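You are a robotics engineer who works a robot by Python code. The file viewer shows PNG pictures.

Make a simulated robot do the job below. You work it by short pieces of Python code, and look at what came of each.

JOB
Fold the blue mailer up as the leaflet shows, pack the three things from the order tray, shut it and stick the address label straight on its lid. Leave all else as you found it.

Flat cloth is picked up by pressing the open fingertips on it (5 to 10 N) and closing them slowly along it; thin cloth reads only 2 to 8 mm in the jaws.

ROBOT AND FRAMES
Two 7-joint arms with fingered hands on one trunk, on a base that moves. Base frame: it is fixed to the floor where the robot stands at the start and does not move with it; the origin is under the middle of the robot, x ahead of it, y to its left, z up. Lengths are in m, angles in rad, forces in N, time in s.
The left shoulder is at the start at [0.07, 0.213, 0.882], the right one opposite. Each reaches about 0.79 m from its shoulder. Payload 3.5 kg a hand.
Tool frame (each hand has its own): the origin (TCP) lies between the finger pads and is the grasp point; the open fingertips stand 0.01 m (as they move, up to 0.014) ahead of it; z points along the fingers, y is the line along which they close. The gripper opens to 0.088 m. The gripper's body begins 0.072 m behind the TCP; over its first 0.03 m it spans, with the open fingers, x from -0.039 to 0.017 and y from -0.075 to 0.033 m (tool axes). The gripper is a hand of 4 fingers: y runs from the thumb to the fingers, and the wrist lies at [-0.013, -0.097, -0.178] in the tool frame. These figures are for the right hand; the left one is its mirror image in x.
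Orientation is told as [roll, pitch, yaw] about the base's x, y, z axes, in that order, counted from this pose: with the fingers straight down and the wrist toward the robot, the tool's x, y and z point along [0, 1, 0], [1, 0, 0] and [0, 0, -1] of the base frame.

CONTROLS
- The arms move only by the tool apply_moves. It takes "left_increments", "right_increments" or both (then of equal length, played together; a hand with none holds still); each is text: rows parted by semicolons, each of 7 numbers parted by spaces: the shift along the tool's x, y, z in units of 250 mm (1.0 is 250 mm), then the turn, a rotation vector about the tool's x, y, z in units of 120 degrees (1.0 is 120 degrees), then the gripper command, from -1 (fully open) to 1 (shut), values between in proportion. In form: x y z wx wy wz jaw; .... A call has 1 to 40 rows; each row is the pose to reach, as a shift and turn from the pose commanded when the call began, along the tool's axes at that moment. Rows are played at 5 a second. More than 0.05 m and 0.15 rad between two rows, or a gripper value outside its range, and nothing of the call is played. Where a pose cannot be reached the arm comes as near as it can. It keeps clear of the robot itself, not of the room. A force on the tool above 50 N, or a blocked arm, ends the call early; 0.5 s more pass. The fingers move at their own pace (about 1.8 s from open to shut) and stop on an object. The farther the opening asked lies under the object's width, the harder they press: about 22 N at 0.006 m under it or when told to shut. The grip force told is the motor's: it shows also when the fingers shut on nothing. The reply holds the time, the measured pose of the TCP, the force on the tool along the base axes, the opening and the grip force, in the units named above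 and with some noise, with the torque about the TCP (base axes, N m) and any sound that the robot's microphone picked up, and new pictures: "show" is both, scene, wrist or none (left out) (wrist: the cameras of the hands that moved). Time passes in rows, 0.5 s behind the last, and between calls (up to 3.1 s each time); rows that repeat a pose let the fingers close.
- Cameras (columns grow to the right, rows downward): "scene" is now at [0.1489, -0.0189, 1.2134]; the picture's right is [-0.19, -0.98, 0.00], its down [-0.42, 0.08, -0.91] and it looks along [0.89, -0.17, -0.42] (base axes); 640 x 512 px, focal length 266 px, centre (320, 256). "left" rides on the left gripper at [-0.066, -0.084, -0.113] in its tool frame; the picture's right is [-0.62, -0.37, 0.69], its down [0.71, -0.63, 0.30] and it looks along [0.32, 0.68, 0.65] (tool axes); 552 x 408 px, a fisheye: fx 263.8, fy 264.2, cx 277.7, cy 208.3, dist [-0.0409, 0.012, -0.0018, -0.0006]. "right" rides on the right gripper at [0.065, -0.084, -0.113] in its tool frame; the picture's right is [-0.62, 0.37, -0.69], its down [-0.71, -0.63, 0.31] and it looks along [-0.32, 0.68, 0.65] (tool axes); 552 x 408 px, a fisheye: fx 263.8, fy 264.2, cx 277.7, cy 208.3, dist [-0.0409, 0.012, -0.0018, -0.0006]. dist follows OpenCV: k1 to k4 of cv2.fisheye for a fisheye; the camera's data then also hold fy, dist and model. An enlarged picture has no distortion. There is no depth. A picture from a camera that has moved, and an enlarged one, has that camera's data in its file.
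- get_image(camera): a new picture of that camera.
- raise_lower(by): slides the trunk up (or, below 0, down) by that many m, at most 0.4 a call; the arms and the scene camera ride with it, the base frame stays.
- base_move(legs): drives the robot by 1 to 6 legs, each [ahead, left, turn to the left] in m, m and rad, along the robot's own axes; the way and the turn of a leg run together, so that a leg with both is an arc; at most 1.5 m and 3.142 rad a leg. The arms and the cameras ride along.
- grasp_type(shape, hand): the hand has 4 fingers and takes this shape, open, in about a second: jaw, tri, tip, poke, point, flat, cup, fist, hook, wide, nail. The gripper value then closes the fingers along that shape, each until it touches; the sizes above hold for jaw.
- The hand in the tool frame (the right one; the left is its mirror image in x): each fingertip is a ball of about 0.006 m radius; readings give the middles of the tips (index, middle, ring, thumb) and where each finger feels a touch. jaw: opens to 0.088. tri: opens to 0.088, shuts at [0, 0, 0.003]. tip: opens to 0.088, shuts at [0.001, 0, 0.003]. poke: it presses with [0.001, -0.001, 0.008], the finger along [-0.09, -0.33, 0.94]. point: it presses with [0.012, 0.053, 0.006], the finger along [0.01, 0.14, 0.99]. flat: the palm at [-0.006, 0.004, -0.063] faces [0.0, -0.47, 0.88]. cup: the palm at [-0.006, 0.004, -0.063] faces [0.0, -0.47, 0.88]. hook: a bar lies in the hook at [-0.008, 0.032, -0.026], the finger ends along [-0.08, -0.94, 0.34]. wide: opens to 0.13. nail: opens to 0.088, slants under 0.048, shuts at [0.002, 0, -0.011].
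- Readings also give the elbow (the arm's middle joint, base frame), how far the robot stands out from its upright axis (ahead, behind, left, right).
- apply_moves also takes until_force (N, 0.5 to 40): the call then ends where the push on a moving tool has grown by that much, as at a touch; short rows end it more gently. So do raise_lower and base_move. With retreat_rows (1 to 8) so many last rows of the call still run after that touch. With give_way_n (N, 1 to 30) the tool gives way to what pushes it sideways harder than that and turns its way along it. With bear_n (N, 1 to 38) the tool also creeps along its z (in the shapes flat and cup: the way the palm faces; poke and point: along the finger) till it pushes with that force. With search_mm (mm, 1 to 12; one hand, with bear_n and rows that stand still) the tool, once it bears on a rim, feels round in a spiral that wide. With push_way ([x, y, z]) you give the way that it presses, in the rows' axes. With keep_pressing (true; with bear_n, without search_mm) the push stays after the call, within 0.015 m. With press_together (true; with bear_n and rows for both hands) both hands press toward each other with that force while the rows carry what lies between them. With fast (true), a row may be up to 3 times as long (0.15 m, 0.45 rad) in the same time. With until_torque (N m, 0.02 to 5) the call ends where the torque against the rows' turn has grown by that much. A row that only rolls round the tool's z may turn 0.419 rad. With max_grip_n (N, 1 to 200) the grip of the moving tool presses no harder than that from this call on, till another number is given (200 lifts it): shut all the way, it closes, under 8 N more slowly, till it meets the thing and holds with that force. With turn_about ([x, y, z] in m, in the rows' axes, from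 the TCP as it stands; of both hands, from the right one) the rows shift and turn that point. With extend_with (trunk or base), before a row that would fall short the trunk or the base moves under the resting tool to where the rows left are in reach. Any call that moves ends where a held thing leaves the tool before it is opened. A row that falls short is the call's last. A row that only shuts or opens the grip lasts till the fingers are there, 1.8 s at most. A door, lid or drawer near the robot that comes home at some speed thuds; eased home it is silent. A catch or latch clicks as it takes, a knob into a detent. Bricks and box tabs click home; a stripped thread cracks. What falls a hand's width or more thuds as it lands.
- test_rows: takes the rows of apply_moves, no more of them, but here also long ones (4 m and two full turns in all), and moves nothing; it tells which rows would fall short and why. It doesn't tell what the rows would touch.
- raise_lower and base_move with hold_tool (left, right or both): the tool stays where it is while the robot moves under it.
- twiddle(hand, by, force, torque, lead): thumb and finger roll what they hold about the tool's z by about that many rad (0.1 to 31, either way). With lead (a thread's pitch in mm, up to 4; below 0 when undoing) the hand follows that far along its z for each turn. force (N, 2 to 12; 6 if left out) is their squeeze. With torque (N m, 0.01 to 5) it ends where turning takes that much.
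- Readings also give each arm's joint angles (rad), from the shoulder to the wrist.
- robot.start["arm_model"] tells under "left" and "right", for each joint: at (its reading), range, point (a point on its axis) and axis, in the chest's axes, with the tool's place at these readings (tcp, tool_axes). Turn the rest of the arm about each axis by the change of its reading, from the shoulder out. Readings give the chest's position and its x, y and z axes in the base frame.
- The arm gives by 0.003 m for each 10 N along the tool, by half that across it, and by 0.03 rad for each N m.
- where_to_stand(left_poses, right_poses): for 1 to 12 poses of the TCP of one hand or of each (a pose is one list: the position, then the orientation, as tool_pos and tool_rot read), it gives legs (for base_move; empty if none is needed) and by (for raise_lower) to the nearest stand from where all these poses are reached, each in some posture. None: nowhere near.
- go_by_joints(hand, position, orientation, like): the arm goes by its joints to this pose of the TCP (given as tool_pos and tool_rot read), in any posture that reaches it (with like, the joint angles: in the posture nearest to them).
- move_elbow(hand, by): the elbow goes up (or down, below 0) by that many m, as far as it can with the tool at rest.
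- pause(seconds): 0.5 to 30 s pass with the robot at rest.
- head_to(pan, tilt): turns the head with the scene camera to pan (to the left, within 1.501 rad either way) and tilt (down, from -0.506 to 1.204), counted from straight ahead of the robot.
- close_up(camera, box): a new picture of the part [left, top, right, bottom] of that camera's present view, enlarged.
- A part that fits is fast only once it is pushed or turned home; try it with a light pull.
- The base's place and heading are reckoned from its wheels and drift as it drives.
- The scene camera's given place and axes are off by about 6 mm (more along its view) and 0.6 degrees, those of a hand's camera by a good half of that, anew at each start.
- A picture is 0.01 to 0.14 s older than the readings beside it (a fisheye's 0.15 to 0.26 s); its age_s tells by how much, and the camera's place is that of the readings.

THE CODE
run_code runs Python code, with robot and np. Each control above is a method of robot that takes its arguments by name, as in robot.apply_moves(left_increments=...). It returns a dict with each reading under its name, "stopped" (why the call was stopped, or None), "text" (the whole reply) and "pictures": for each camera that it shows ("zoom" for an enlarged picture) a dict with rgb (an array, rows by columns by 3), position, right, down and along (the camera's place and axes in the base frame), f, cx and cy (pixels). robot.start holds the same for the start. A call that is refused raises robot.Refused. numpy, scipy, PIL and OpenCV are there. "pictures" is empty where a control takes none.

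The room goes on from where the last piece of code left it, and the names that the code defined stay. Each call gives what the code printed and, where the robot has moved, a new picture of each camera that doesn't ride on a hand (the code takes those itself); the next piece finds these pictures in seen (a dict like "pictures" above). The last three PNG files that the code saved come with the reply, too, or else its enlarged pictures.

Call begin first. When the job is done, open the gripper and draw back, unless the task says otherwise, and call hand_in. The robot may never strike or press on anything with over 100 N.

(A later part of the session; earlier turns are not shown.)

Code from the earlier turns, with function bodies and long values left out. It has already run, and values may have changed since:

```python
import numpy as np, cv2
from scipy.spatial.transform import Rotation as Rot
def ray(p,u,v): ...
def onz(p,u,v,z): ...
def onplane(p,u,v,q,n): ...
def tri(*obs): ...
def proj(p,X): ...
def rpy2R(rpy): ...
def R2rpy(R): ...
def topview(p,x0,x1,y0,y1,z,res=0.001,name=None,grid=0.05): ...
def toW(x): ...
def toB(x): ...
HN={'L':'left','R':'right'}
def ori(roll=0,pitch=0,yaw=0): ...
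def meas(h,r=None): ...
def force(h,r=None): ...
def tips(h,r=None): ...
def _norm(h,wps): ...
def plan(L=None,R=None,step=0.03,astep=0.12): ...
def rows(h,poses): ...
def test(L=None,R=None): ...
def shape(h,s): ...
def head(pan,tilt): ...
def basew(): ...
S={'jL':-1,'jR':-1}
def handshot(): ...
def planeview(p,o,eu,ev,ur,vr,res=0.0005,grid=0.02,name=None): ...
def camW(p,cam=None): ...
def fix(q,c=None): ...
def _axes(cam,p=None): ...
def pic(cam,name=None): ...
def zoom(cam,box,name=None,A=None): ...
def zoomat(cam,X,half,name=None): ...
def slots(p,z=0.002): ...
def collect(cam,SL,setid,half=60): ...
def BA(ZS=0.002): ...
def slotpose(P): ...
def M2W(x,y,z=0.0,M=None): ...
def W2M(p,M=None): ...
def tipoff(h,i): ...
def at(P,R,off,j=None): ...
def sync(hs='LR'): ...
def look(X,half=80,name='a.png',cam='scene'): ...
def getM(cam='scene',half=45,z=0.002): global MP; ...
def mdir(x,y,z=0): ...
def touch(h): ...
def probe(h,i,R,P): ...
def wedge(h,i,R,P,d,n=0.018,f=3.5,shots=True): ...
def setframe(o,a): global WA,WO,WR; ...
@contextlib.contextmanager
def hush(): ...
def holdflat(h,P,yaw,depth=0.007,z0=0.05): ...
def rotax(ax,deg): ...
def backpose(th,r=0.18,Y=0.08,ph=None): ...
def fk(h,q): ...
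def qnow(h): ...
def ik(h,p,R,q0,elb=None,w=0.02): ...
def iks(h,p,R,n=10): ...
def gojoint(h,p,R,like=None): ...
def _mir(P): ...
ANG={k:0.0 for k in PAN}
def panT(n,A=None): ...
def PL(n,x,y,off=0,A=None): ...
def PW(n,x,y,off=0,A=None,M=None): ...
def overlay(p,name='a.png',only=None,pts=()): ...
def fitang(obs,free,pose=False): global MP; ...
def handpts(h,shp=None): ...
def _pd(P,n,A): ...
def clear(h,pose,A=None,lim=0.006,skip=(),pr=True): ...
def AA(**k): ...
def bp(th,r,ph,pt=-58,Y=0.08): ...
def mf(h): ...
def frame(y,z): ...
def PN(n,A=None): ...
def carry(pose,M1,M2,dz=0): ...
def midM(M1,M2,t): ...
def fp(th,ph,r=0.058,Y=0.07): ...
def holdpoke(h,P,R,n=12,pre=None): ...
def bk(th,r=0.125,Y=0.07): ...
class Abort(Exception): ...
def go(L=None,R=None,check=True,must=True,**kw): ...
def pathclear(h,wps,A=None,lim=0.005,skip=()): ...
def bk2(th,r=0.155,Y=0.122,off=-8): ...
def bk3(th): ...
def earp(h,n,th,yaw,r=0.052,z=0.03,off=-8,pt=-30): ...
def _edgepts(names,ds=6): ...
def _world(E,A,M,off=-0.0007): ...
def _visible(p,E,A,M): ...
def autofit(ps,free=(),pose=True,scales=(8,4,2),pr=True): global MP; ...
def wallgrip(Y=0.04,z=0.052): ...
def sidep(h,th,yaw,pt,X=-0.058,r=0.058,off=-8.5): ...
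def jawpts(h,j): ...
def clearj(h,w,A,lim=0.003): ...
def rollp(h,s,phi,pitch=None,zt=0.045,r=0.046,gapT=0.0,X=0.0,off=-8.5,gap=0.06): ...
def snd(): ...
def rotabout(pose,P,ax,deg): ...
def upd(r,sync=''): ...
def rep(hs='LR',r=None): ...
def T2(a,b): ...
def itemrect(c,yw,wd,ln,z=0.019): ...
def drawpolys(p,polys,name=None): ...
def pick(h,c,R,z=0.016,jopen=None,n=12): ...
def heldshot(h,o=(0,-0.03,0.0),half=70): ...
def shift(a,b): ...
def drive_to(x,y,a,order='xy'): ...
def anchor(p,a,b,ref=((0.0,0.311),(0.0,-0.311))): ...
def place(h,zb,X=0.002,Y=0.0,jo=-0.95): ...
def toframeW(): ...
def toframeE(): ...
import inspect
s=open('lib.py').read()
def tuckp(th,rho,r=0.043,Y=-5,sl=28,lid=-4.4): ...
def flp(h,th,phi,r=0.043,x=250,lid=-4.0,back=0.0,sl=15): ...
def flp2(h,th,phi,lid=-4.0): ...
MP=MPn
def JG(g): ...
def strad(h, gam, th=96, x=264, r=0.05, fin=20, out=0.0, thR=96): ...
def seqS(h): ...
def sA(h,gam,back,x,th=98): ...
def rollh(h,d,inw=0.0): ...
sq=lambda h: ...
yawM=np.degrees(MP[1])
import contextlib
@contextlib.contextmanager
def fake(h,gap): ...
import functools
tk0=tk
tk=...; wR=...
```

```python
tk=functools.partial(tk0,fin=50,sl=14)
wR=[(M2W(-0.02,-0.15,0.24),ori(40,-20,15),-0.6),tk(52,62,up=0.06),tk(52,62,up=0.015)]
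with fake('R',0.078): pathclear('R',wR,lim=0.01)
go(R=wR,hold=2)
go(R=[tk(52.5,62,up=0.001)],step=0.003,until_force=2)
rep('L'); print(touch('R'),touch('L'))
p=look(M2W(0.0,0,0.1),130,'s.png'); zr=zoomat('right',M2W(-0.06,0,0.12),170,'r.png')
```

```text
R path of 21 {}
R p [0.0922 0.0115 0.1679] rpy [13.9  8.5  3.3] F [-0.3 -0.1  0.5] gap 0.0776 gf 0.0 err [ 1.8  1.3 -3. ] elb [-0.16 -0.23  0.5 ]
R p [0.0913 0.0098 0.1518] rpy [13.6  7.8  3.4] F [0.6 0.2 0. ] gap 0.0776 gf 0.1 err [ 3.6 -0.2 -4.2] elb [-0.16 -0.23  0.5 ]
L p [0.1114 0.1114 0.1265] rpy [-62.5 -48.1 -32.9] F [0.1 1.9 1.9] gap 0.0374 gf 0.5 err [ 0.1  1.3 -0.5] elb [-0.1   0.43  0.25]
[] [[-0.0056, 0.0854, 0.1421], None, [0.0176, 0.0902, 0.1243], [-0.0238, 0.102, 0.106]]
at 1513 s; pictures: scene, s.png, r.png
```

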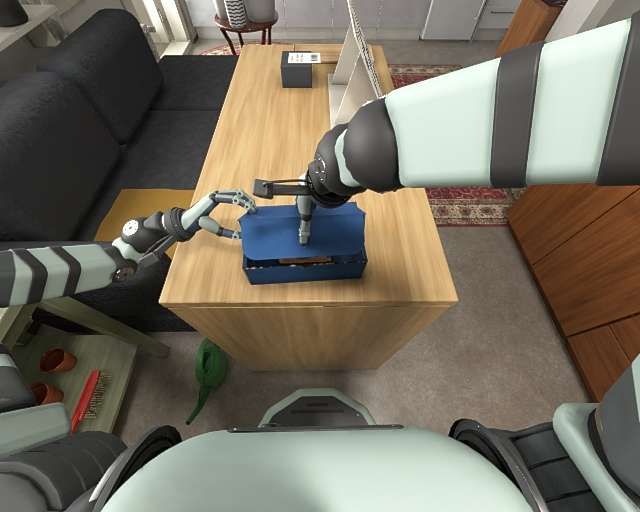

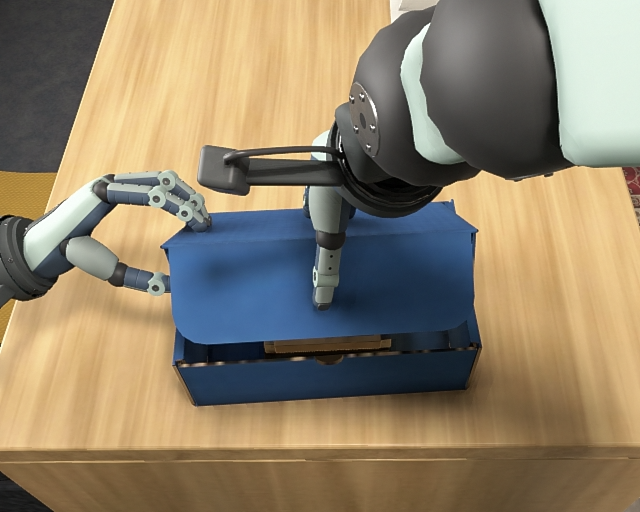

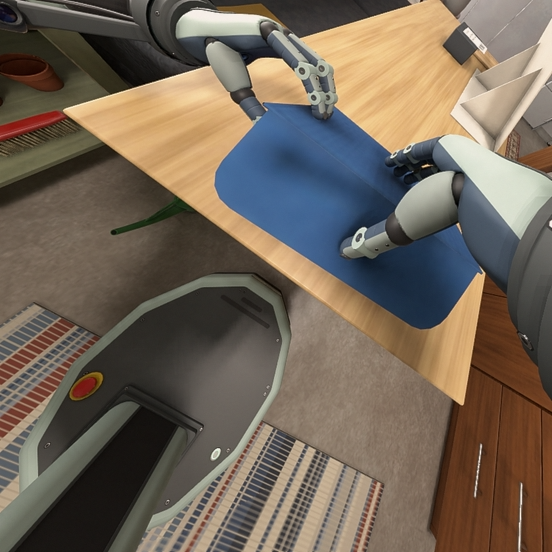

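```python
def syncavg(hs,n=3):
    D={h:[] for h in hs}
    for i in range(n):
        upd(robot.pause(seconds=0.5))
        for h in hs: D[h].append(meas(h))
    for h in hs: S[h]=[np.mean([d[0] for d in D[h]],0),Rot.from_matrix([d[1] for d in D[h]]).mean().as_matrix()]
syncavg('R')
n_=-PN('lid')
go(L=[(S['L'][0]+n_*0.006+mdir(0,0.004,0),None),(S['L'][0]+n_*0.012+mdir(0,0.03,0.004),None),(S['L'][0]+mdir(0.01,0.08,0.03),None)],step=0.006)
rep('R'); print(touch('R'))
RB=ori(-30,-20,-75)
wL=[(M2W(0.08,0.19,0.14),ori(-45,-35,-55),1),(M2W(0.125,0.10,0.10),RB,1),(M2W(0.115,0.0,0.055),RB,1)]
test(L=wL)
with fake('L',0): pathclear('L',wL,lim=0.012)
zl=zoomat('left',M2W(0.0,0.12,0.09),130,'l.png'); p=look(M2W(0.0,0,0.1),130,'s.png')
ANG['flL']=88
autofit([p,zl],['back','lid','tuck'],scales=(6,4,2)); overlay(zl,'l.png',only=['lid','tuck','front','flL','sL','back'])
```

```text
L p [0.1179 0.1891 0.155 ] rpy [-62.6 -48.2 -32.8] F [-0.1 -0.2 -0.3] gap 0.0503 gf 0.1 err [ 1.4 -1.5 -2. ] elb [-0.14  0.45  0.25]
R p [0.0913 0.0097 0.152 ] rpy [13.6  7.8  3.3] F [ 0.3 -0.8  0.7] gap 0.078 gf 0.0 err [ 0.1 -0.1  0.2] elb [-0.16 -0.23  0.5 ]
[None, None, None, [-0.0785, -0.0, 0.1508]]
left hand would fall short: row 3 (row 3: the arm would meet the robot's body; short by 0.016 m and 0.052 rad; another posture of the arm reaches the last pose; with extend_with the robot looks for a place from which the rows are in reach)
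left fingertips at the last pose, as now bent (base frame): [[0.832, 0.386, 0.942], [0.836, 0.374, 0.936], [0.84, 0.361, 0.931], [0.887, 0.407, 0.92]]
L path of 22 {}
fit {'back': 87.6, 'lid': 53.6, 'tuck': 70.4} [0.1257 0.0117] 3.5 inl 0.69
at 1519 s; pictures: scene, s.png, l.png
```

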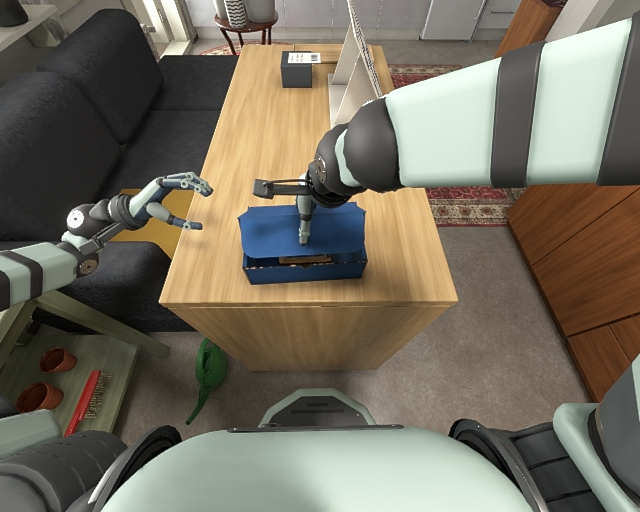

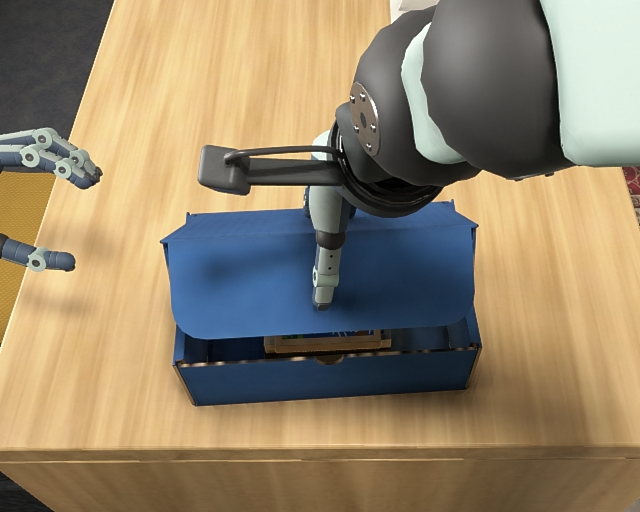

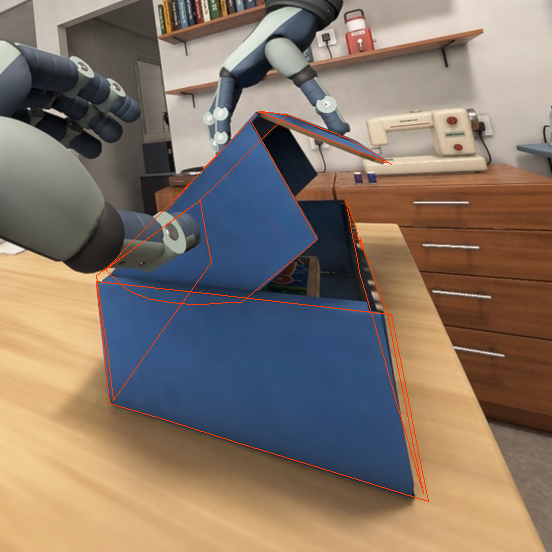

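```python
print(qnow('L'))
for rpy in [(-30,-20,-75),(-30,-15,-70),(-25,-12,-65),(-20,-15,-75),(-35,-15,-65),(-30,-22,-80),(-40,-20,-70)]:
    RB=ori(*rpy)
    wL=[(M2W(0.08,0.19,0.14),ori(-45,-35,-55),1),(M2W(0.115,0.10,0.10),RB,1),(M2W(0.108,0.0,0.055),RB,1),(M2W(0.09,0.0,0.055),RB,1)]
    P=plan(L=wL,step=0.04,astep=0.15)['L']
    t=robot.test_rows(left_increments=rows('L',P))['text'].split('\n')[0]
    with fake('L',0): print(rpy,len(P),clear('L',(M2W(0.094,0,0.055),RB),lim=0.008,pr=False),t[:140])
```

```text
[ 1.819  1.096  0.628  1.569 -1.183 -0.853 -0.51 ]
(-30, -20, -75) 10 {'tip0:back': 0, 'dip0:back': 8, 'thumb:back': 3, 'thip:back': 5} every row is in reach
(-30, -15, -70) 10 {'tip0:back': 1, 'thumb:back': 2, 'thip:back': 3, 'thmcp:back': 5, 'thmcp:lid': 5} every row is in reach
(-25, -12, -65) 11 {'tip0:back': 2, 'thumb:back': 2, 'thip:back': 0, 'thip:lid': 6, 'thmcp:back': 0, 'thmcp:lid': 0} every row is in reach
(-20, -15, -75) 11 {'tip0:back': 0, 'dip0:back': 6, 'dip0:lid': 7, 'thumb:back': 3, 'thip:back': 3, 'thmcp:back': 3, 'thmcp:lid': 3} every row is in reach
(-35, -15, -65) 10 {'tip0:back': 1, 'thumb:back': 1, 'thip:back': 2, 'thmcp:back': 4, 'thmcp:lid': 4} every row is in reach
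(-30, -22, -80) 10 {'tip0:back': 0, 'dip0:back': 7, 'dip0:lid': 8, 'thumb:back': 3, 'thip:back': 8} left hand would fall short: row 6, 7, 8, 9 (row 6: the arm would meet the robot's body; short by 0.031 m and 0.122 rad; another posture of t
(-40, -20, -70) 10 {'tip0:back': 1, 'thumb:back': 2, 'thip:back': 6} left hand would fall short: row 6, 9 (row 6: the arm is stretched; short by 0.012 m and 0.035 rad; another posture of the arm reaches the la
at 1519 s; pictures: scene
```

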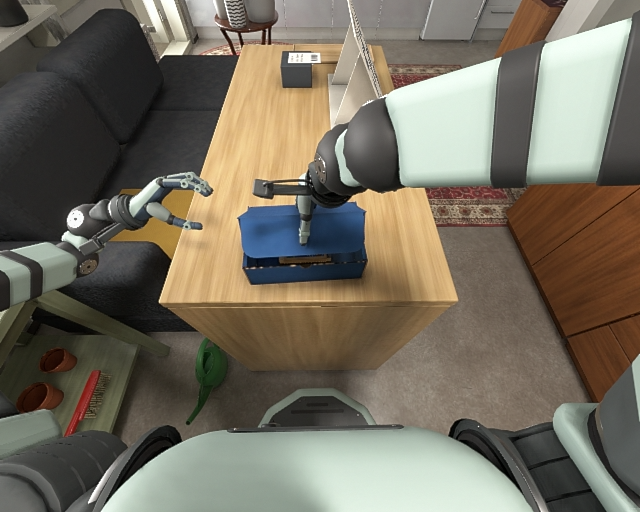

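```python
RB=ori(-30,-17,-72)
wL=[(M2W(0.08,0.19,0.14),ori(-45,-35,-55),1),(M2W(0.115,0.10,0.10),RB,1),(M2W(0.108,0.003,0.055),RB,1)]
with fake('L',0): pathclear('L',wL,lim=0.01)
go(L=wL,hold=3,until_force=4); syncavg('L',2)
print(W2M(tips('L')[0]),W2M(tips('L')[3]))
go(L=[(M2W(0.092,0.003,0.055),RB)],step=0.002,until_force=1.5); print(touch('L'),touch('R'))
zl=pic('left','l.png'); p=look(M2W(0.0,0,0.1),130,'s.png')
```

```text
L path of 21 {}
L p [0.2339 0.0224 0.0537] rpy [-30.7 -16.4 -72.4] F [-0.9 -0.1  0.4] gap 0.0 gf 16.2 err [ 0.6  1.2 -1.3] elb [0.01 0.24 0.2 ]
[0.1041 0.0035 0.0536] [0.1115 0.0018 0.053 ]
L p [0.2174 0.0197 0.0539] rpy [-30.  -17.1 -72.1] F [0.2 1.2 0.2] gap 0.0 gf 16.2 err [ 0.  -0.5 -1.1] elb [0.01 0.23 0.19]
[] [None, [0.0061, -0.0085, 0.1351], [0.0036, -0.0217, 0.1368], None]
at 1536 s; pictures: scene, l.png, s.png
```

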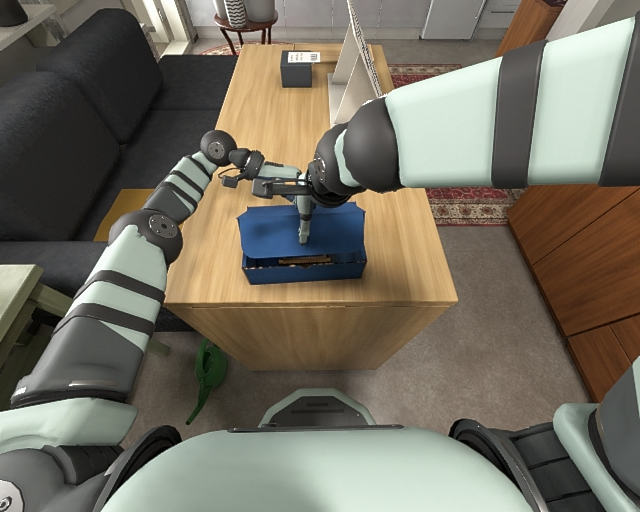

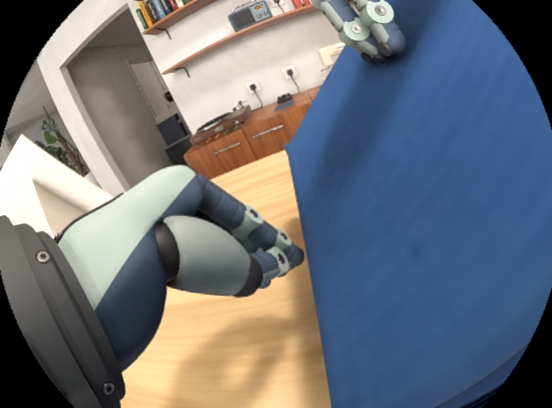

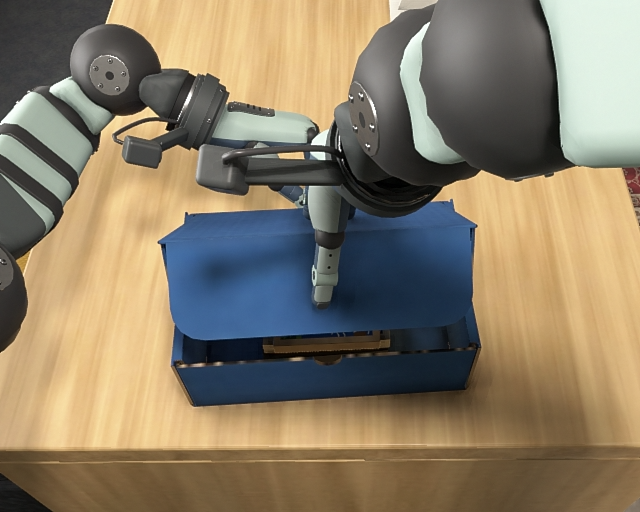

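```python
MP=(MP[0]+mdir(-0.001,0,0)[:2],MP[1]); ANG['back']=88
sq=[tk(53,72),tk(54.5,82),tk(56,92),tk(58,104)]
print(S['R'][0],sq[0][0])
go(R=sq,step=0.003,astep=0.04,until_force=12,max_grip_n=14,hold=2)
rep('L'); print(touch('R'),touch('L'))
zr=zoomat('right',M2W(-0.06,0,0.10),170,'r.png'); p=look(M2W(0.0,0,0.1),130,'s.png')
ANG['lid']=60; ANG['tuck']=98
autofit([p,zr],['lid','tuck'],scales=(8,6,4,2)); overlay(p,'a.png',only=['lid','tuck','front'])
```

```text
[0.0912 0.0098 0.1518] [0.0867 0.0086 0.1503]
R p [0.0876 0.0076 0.1318] rpy [ 14.2 -16.8   3.4] F [-1.6 -0.9  2.5] gap 0.0584 gf 1.7 err [-1.5 -1.2  1.1] elb [-0.17 -0.18  0.5 ]
L p [0.2161 0.0204 0.0536] rpy [-30.  -17.1 -72.1] F [-0.6 -0.2 -0.1] gap 0.0 gf 15.7 err [-1.3  0.1 -1.4] elb [0.01 0.23 0.19]
[[-0.0072, 0.0041, 0.1346], [-0.005, -0.0099, 0.1324], None, [-0.0654, -0.0013, 0.1173]] []
fit {'lid': 59.0, 'tuck': 103.3} [0.126  0.0112] 3.0 inl 0.59
at 1542 s; pictures: scene, r.png, s.png, a.png
```

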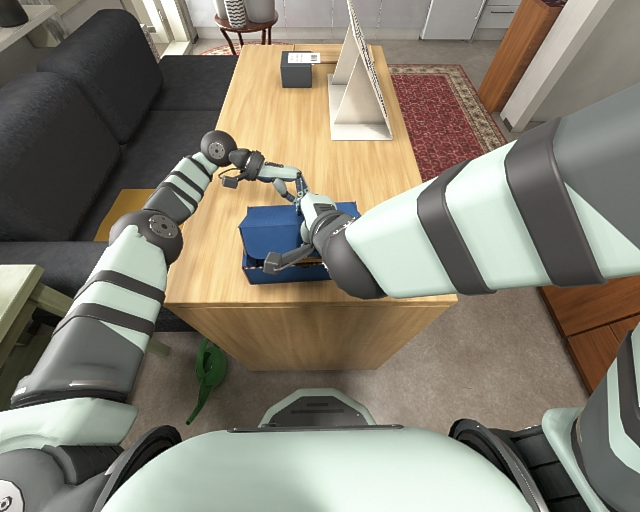

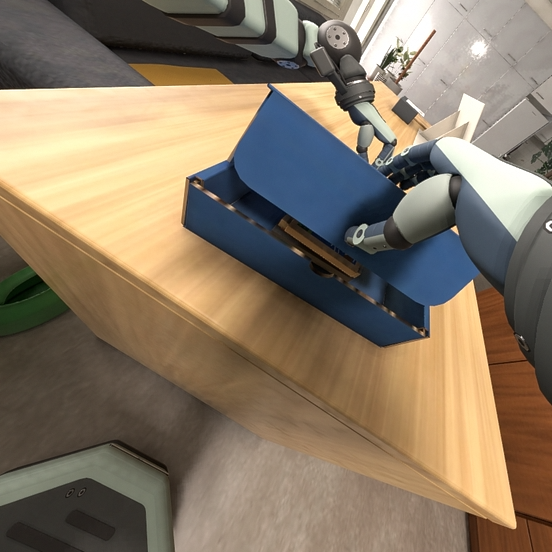

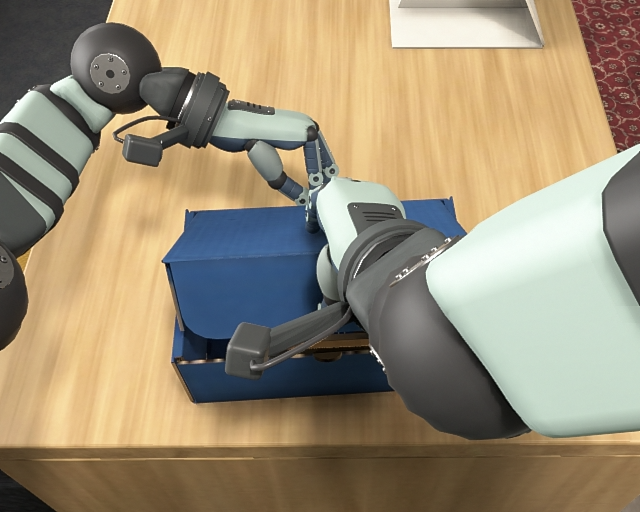

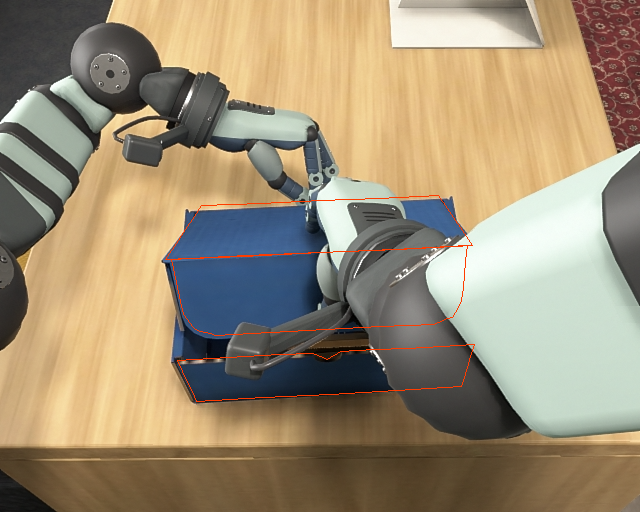

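```python
print(W2M(PW('tuck',374,0,-2)))
go(R=[tk(60,106),tk(63.5,106)],step=0.002,astep=0.03,until_force=5,hold=2)
rep('L'); print(touch('R'),touch('L'))
zr=zoomat('right',M2W(-0.07,0.02,0.08),110,'r.png'); p=look(M2W(-0.05,0.05,0.08),60,'s.png')
```

```text
[-0.0711  0.      0.0959]
R p [0.0862 0.0087 0.1196] rpy [ 14.  -23.1   3.2] F [-1.2  0.   2. ] gap 0.0547 gf 1.8 err [-0.5  0.3  0.6] elb [-0.15 -0.16  0.48]
L p [0.2164 0.0205 0.0536] rpy [-30.  -17.1 -72.1] F [ 0.3 -0.7  0.1] gap 0.0 gf 16.4 err [-0.9  0.3 -1.4] elb [0.01 0.23 0.19]
[[-0.0124, 0.005, 0.1259], [-0.0092, -0.009, 0.1233], [-0.0092, -0.0229, 0.1236], [-0.0678, 0.0006, 0.1027]] []
at 1548 s; pictures: scene, r.png, s.png
```

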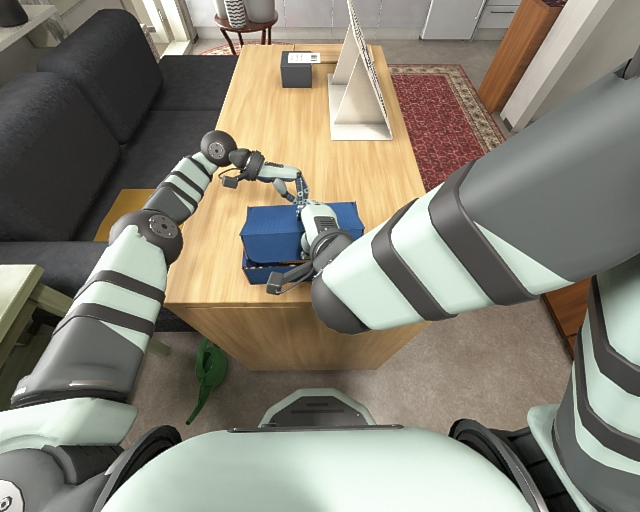

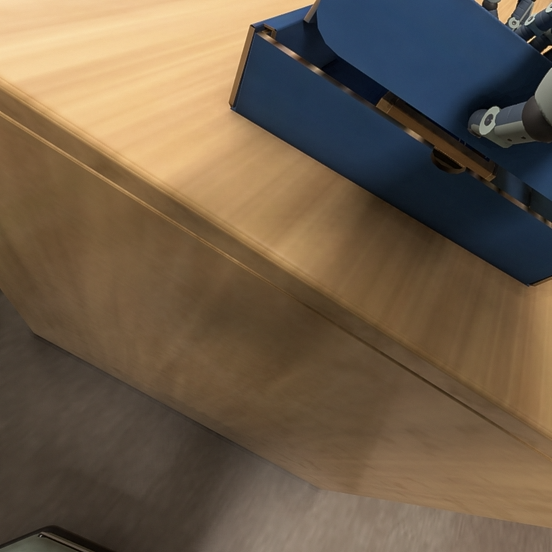

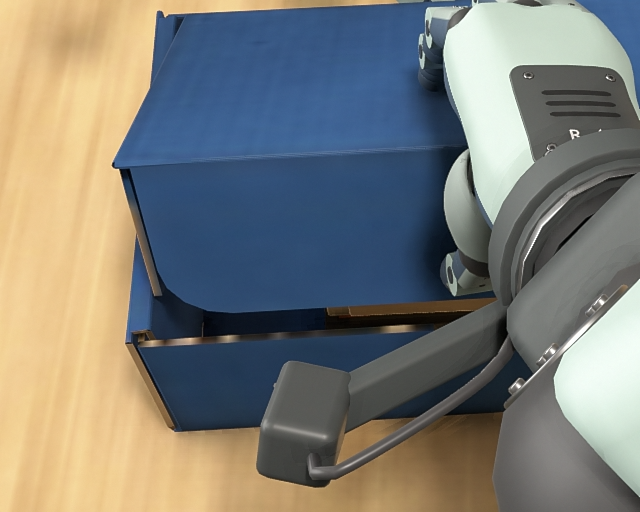

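```python
go(R=[tk(66.5,106),tk(69.5,105)],step=0.002,astep=0.03,until_force=4,hold=2)
rep('L'); print(touch('R'),touch('L'))
zr=pic('right','r.png'); p=look(M2W(-0.05,0.05,0.08),60,'s.png')
```

```text
R p [0.0809 0.0088 0.1076] rpy [ 13.9 -28.5   3.2] F [-1.2  0.5  3.2] gap 0.0595 gf 0.0 err [-1.7  0.6  1.2] elb [-0.11 -0.13  0.46]
L p [0.2163 0.0205 0.0536] rpy [-30.  -17.1 -72.1] F [ 0.4 -0.9  0. ] gap 0.0 gf 15.8 err [-1.   0.3 -1.4] elb [0.01 0.23 0.19]
[[-0.018, 0.0064, 0.1163], [-0.0149, -0.0083, 0.1147], [-0.0152, -0.0224, 0.1143], [-0.0733, 0.0017, 0.0854]] []
at 1553 s; pictures: scene, r.png, s.png
```

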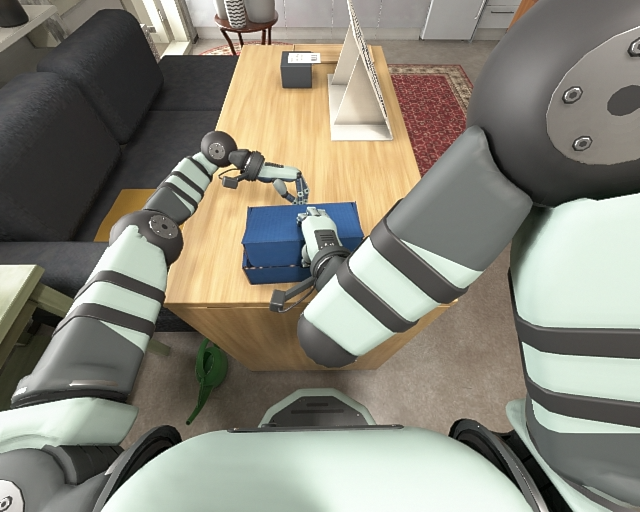

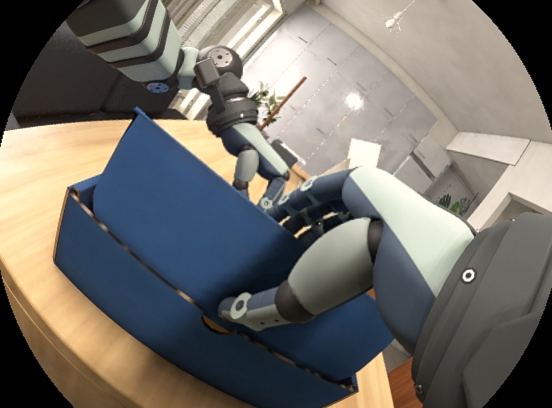

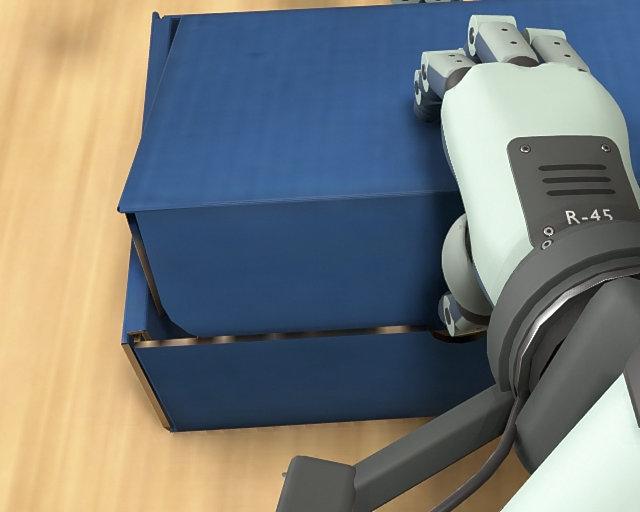

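```python
def lp(gam,pitch,g=0.078,fin=50):
    F=PW('lid',305-fin,0,-8,AA(lid=gam+90-ANG['back'])); R=ori(0,pitch,yawM)@rotax([0,1,0],14)
    return (F-R[:,1]*(g+0.012)/2-0.003*R[:,2],R,JG(g))
sq=[lp(71,-24,0.066),lp(73,-15),lp(76,-8),lp(80,-5),lp(85,-4)]
print(S['R'][0],sq[0][0])
go(R=sq,step=0.003,astep=0.04,until_force=10,hold=2)
rep('L'); print(touch('R'),touch('L'))
zr=pic('right','r.png'); p=look(M2W(0,0,0.08),100,'s.png'); pic('left','l.png');
```

```text
[0.0826 0.0082 0.1064] [0.0771 0.0076 0.1052]
R p [0.0634 0.0059 0.0957] rpy [14.3 -4.1  3.3] F [0.8 0.1 0.9] gap 0.0779 gf 0.0 err [ 1.6 -0.8  1.2] elb [-0.09 -0.24  0.45]
L p [0.2165 0.0203 0.0535] rpy [-30.  -17.1 -72.1] F [-0.4  0.2  0.1] gap 0.0 gf 16.0 err [-0.8  0.  -1.5] elb [0.01 0.23 0.19]
[None, [-0.0158, -0.0116, 0.0864], None, None] []
at 1560 s; pictures: scene, r.png, s.png, l.png
```

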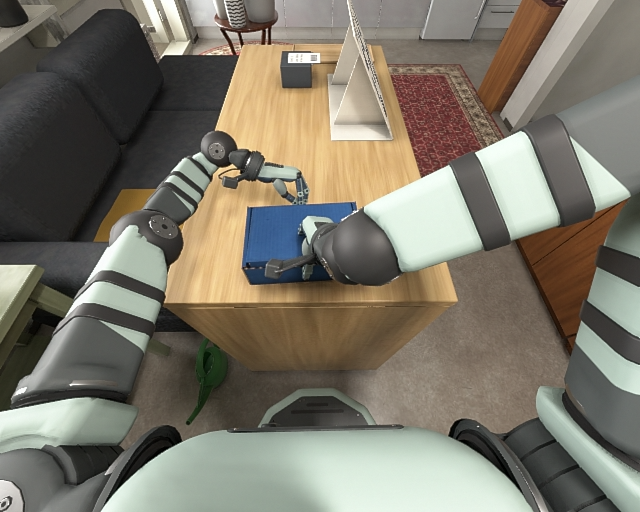

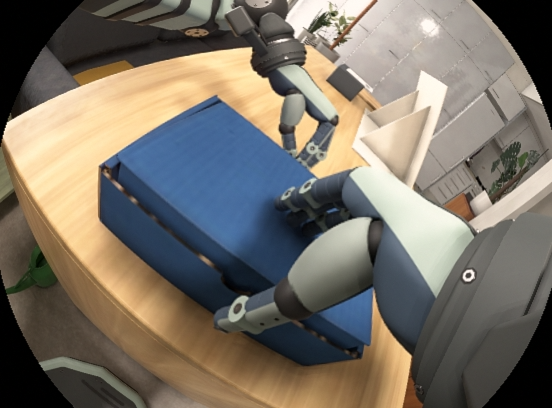

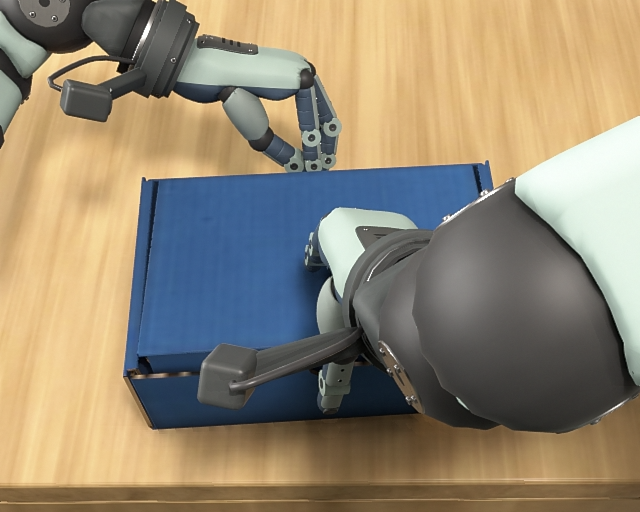

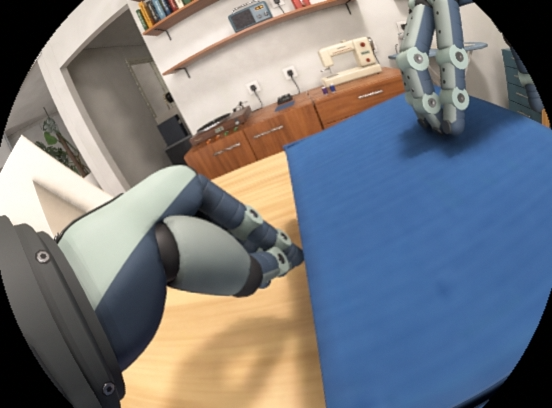

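```python
go(R=[lp(88,-4),lp(91,-4),lp(94,-4)],step=0.002,astep=0.04,until_force=9,hold=2)
print(touch('R'),touch('L')); upd(robot.pause(seconds=1)); print(mf('R'),touch('R'))
zr=pic('right','r.png'); p=look(M2W(0,0,0.08),100,'s.png'); pic('left','l.png');
```

```text
R p [0.0611 0.0063 0.0819] rpy [14.3 -4.4  3.1] F [-0.9 -0.4  6.4] gap 0.078 gf 0.0 err [ 0.6 -0.3  3.2] elb [-0.08 -0.24  0.45]
[None, [-0.0173, -0.0118, 0.0739], [-0.0149, -0.0262, 0.0742], None] []
[-0.19 -0.17  6.6 ] [None, [-0.017, -0.0121, 0.0728], None, None]
at 1567 s; pictures: scene, r.png, s.png, l.png
```

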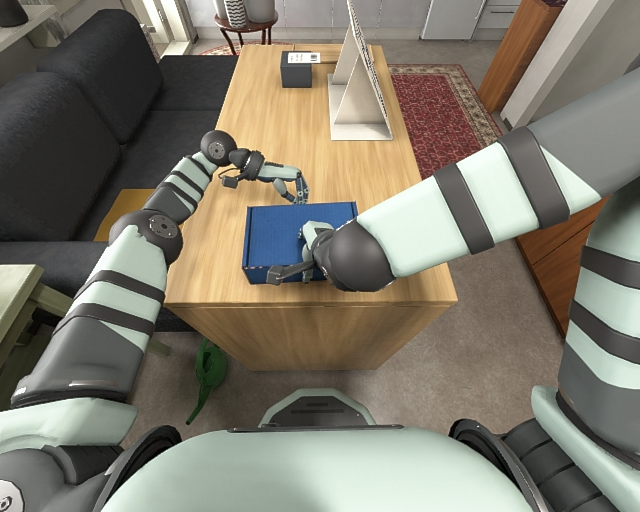

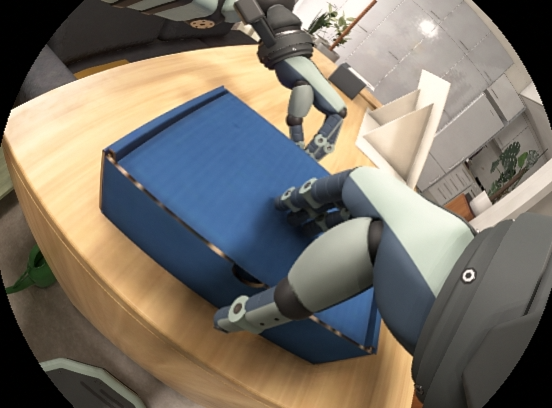

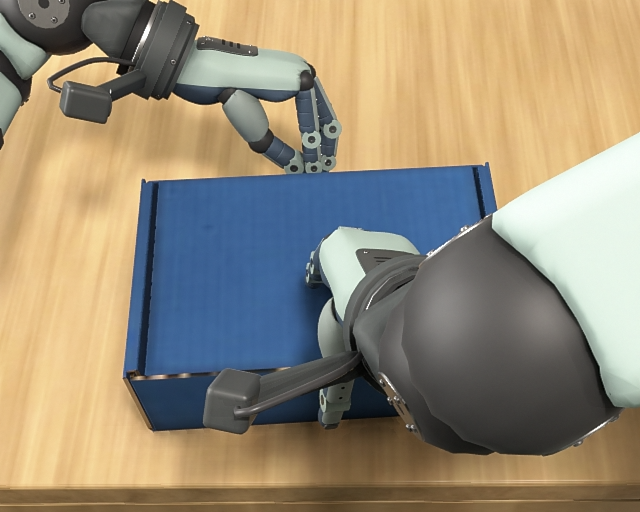

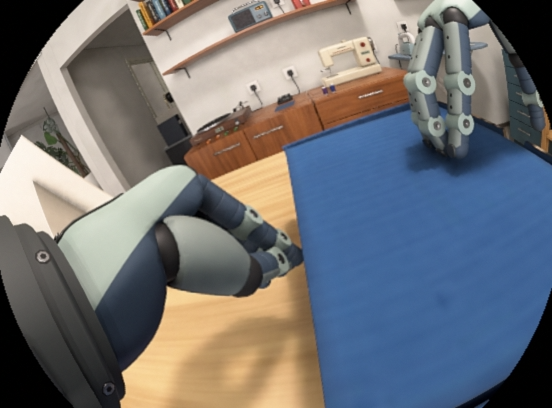

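```python
upd(robot.pause(seconds=15)); print(mf('R'))
p0=S['R'][0].copy()
for dz in (0.004,0.008,0.014):
    go(R=[(p0+[0,0,dz],None)],step=0.002,quiet=True,hold=3); print(dz,mf('R'),touch('R'))
go(R=[(p0+[0,0,0.06],None),(p0+[0.02,-0.2,0.10],ori(30,0,10))],quiet=True)
zr=pic('right','r.png'); p=look(M2W(0,0,0.06),100,'s.png'); pic('left','l.png');
```

```text
[ 0.13 -0.3   6.56]
0.004 [-0.02 -0.28  0.27] []
0.008 [-0.02 -0.2  -0.03] []
0.014 [ 0.16  0.05 -0.26] []
at 1593 s; pictures: scene, r.png, s.png, l.png
```

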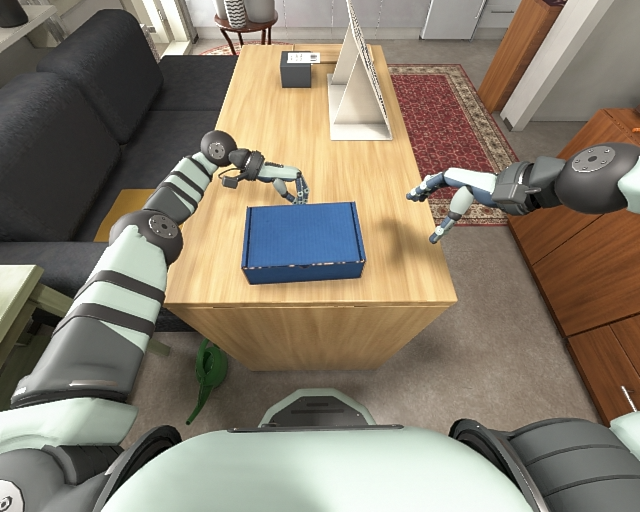

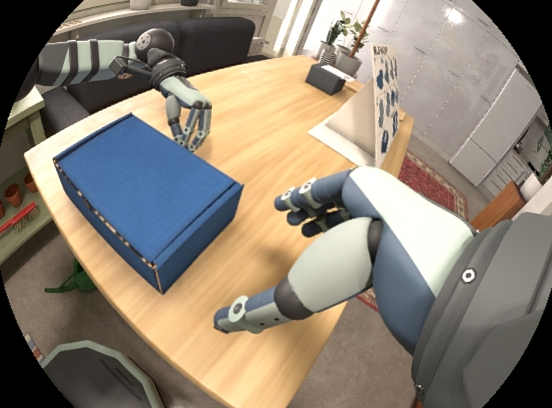

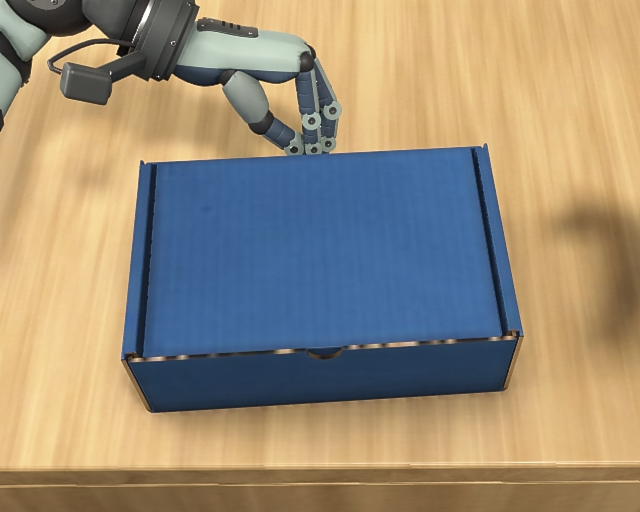

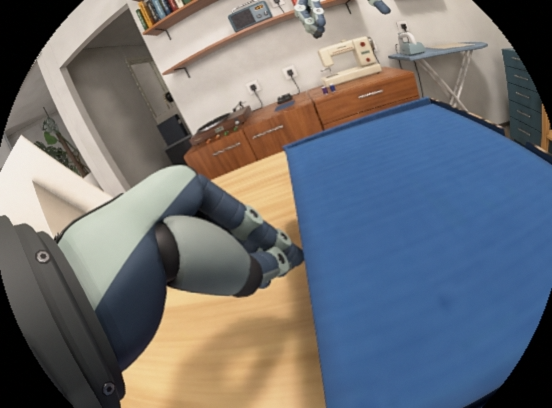

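```python
go(L=[(M2W(0.105,0.003,0.056),RB),(M2W(0.105,0.06,0.12),RB),(M2W(0.06,0.2,0.18),ori(-20,-10,-40))],quiet=True)
p=look(M2W(0,0,0.06),100,'s.png')
ANG['lid']=92;ANG['back']=90;ANG['tuck']=88;ANG['flL']=ANG['flR']=90
autofit([p],['lid','back','front'],scales=(4,2))
z=zoom('scene',[260,35,360,115],'a.png')
print(S['r']['chest position'],basew())
```

```text
fit {'lid': 89.9, 'back': 92.1, 'front': 90.7} [0.1256 0.0115] 3.5 inl 0.91
[0.7157, 0.9542, 1.115] (array([-0.3361, -0.0138,  0.235 ]), np.float64(0.0007667709428035453))
at 1598 s; pictures: scene, s.png, a.png
```

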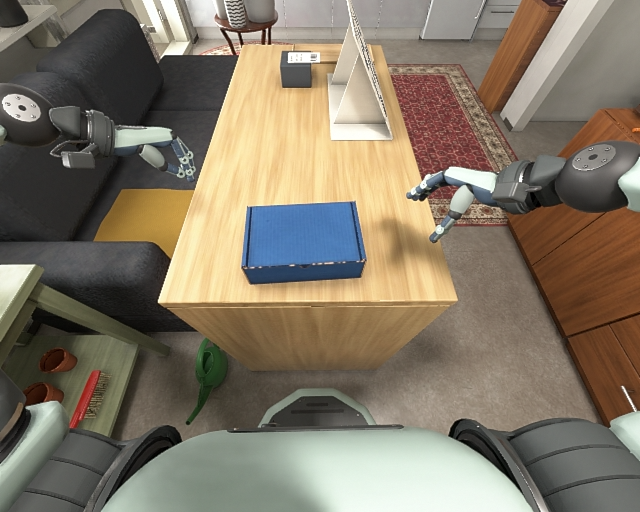

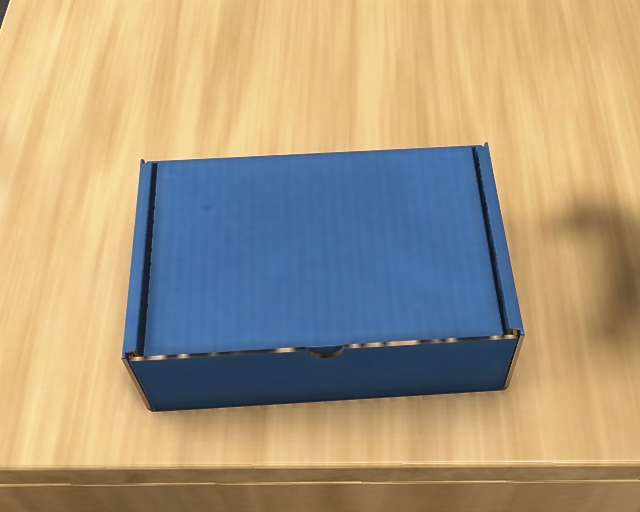

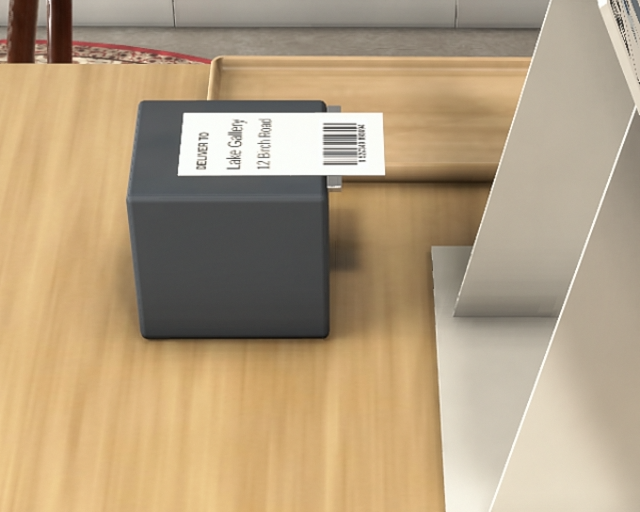

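```python
a=onz(z,140,338,0); b=onz(z,329,338,0); print(a,b)
def onx(p,u,v,x):
    d=ray(p,u,v); return p['position']+d*(x-p['position'][0])/d[0]
t=onx(z,228,196,a[0]); print(t)
zt=t[2]
for uv in [(183,112),(383,112),(385,175),(178,176),(139,100),(327,100),(342,186),(341,106)]: print(uv,onz(z,*uv,zt))
for uv in [(432,246),(215,57),(210,100)]: print(uv,onz(z,*uv,0.0))
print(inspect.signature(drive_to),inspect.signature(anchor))
i=s.find('def drive_to'); print(i)
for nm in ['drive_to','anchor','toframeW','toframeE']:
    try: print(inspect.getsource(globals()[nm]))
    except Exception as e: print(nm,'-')
s2=open('lib.py').read(); print(len(s2), [ (n, s2.find('def '+n)) for n in ['drive_to','anchor','toframeW','pick','place','heldshot']])
```

```text
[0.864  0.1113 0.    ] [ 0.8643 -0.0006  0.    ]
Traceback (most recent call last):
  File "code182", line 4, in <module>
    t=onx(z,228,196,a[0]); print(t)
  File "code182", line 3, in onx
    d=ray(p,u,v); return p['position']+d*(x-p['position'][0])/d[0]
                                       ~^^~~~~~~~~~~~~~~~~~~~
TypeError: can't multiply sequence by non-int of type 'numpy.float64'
at 1598 s; pictures: none, as the robot has not moved
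```

```python
def onx(p,u,v,x):
    d=onz(p,u,v,-1.0)-p['position']; return p['position']+d*(x-p['position'][0])/d[0]
t=onx(z,228,196,a[0]); print(t)
zt=t[2]
for uv in [(183,112),(383,112),(385,175),(178,176),(139,100),(327,100),(342,186),(341,106)]: print(uv,onz(z,*uv,zt))
for uv in [(432,246),(215,57),(210,100)]: print(uv,onz(z,*uv,0.0))
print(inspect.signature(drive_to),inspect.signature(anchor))
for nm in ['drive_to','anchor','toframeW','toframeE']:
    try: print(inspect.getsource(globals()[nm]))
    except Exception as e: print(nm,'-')
s2=open('lib.py').read(); print(len(s2), [ (n, s2.find('def '+n)) for n in ['drive_to','anchor','toframeW','pick','place','heldshot']])
import dis
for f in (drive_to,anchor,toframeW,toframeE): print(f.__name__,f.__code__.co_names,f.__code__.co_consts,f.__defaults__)
```

```text
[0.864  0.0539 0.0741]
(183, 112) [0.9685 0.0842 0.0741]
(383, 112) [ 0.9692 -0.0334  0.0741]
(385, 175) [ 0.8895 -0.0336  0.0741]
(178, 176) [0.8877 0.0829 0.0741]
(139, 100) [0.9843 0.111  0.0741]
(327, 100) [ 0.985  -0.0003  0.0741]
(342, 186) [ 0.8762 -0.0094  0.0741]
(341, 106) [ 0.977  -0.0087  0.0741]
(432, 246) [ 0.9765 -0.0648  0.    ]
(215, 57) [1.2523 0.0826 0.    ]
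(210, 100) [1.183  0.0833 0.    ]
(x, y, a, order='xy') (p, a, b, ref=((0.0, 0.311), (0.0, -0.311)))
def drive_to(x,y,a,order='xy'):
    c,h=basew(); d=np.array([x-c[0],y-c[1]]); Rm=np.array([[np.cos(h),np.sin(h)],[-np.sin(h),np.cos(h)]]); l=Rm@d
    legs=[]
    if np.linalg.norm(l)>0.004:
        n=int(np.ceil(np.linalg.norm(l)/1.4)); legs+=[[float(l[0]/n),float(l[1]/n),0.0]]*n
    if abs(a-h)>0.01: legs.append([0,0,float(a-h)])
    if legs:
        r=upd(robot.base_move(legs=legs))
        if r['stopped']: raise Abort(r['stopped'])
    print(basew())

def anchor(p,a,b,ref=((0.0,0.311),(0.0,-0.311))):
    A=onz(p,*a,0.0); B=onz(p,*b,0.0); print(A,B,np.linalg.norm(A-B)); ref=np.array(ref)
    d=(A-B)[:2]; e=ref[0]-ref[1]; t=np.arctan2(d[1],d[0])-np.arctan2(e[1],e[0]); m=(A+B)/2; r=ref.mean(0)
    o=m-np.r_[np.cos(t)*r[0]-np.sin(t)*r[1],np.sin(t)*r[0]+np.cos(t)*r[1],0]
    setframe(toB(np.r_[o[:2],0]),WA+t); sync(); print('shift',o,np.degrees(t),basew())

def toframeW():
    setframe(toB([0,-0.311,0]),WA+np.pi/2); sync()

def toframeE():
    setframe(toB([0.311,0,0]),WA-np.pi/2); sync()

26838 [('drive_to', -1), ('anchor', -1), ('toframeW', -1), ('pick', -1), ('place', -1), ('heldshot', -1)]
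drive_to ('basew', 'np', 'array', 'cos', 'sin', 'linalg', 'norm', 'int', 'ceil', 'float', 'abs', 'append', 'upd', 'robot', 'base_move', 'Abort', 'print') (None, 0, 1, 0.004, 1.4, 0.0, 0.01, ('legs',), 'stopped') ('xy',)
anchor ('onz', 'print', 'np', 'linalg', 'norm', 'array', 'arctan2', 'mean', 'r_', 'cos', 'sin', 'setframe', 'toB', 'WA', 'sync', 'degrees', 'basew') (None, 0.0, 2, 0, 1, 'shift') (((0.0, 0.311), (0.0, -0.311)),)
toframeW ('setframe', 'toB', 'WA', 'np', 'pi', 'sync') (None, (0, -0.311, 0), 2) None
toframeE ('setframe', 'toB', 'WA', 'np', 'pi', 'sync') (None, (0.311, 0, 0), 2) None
at 1598 s; pictures: none, as the robot has not moved
```

```python
c,a_=basew()
wL=[(np.array([c[0]+0.415,c[1]+0.21,0.22]),ori(0,0,-10),1)]; wR=[(np.array([c[0]+0.415,c[1]-0.21,0.22]),ori(0,0,10),1)]
go(L=wL,R=wR)
upd(robot.raise_lower(by=0.13)); sync(); rep(); print(basew(),qnow('L'),qnow('R'))
print([l for l in S['r']['text'].split('\n') if 'stands out' in l])
p=head(0,1.0); p=pic('scene','s.png')
```

```text
Traceback (most recent call last):
  File "code184", line 3, in <module>
    go(L=wL,R=wR)
    ~~^^^^^^^^^^^
Abort: left hand would fall short: row 3 (row 3: joint 1 at its end (1 is at the shoulder); short by 0.02 m and 0.122 rad; another posture of the arm reaches the last pose; with extend_with the robot looks for a place from which the rows are in reach) of 3
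at 1598 s; pictures: scene
```

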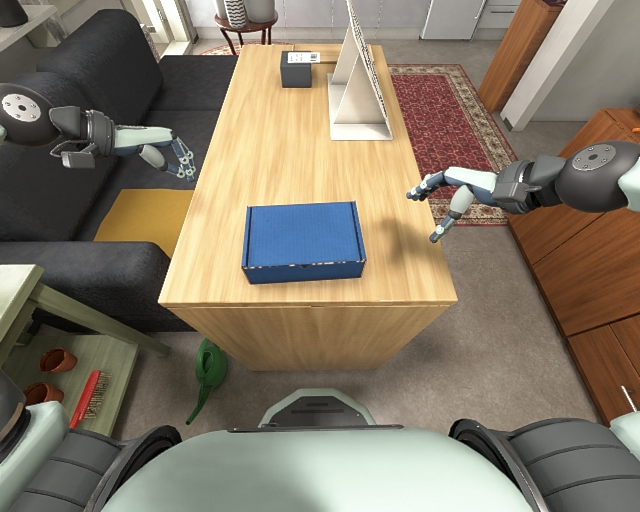

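```python
upd(robot.raise_lower(by=0.13)); sync(); rep(); print(basew(),qnow('L'),qnow('R'))
c,a_=basew()
TL=(np.array([c[0]+0.415,c[1]+0.21,0.33]),ori(-20,-25,-10)); TR=(np.array([c[0]+0.415,c[1]-0.21,0.33]),ori(20,-25,10))
print(iks('L',*TL)); print(iks('R',*TR))
test(L=[TL+(1,)],R=[TR+(1,)])
```

```text
L p [0.1726 0.2124 0.3099] rpy [-19.7 -10.6 -39.4] F [-0.1 -0.4  0.2] gap 0.0 gf 15.6 err [0. 0. 0.] elb [-0.12  0.29  0.59]
R p [ 0.0805 -0.1933  0.3088] rpy [29.9 -0.2  9.8] F [-0.4 -0.1 -0.8] gap 0.0783 gf 0.0 err [0. 0. 0.] elb [-0.22 -0.5   0.45]
(array([-0.3345, -0.0128,  0.3646]), np.float64(0.0007667709428035453)) [ 2.602  0.267 -0.466  1.632 -1.136 -0.489 -0.344] [ 2.618  1.264  1.016  2.283  0.913 -0.241 -0.356]
[(array([ 2.8331, -0.1128, -0.9171,  2.4833, -1.3664,  0.0836, -0.5891]), array([-0.1564,  0.1901,  0.6386])), (array([ 2.137 ,  1.5438,  1.6277,  2.4833,  0.947 ,  0.0731, -0.6354]), array([-0.2368,  0.4946,  0.3845]))]
[(array([ 2.1634,  1.5482,  1.6028,  2.4833,  0.9482,  0.0704, -0.6371]), array([-0.2372, -0.5197,  0.3839])), (array([ 2.8319, -0.1118, -0.9223,  2.4833, -1.3688,  0.0816, -0.5905]), array([-0.1559, -0.2153,  0.6385]))]
every row is in reach
left fingertips at the last pose, as now bent (base frame): [[0.998, 0.586, 1.208], [1.011, 0.581, 1.204], [1.025, 0.58, 1.202], [1.004, 0.583, 1.209]]
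right fingertips at the last pose, as now bent (base frame): [[0.612, 0.469, 1.226], [0.6, 0.463, 1.223], [0.587, 0.457, 1.221], [0.577, 0.544, 1.188]]
at 1600 s; pictures: scene
```

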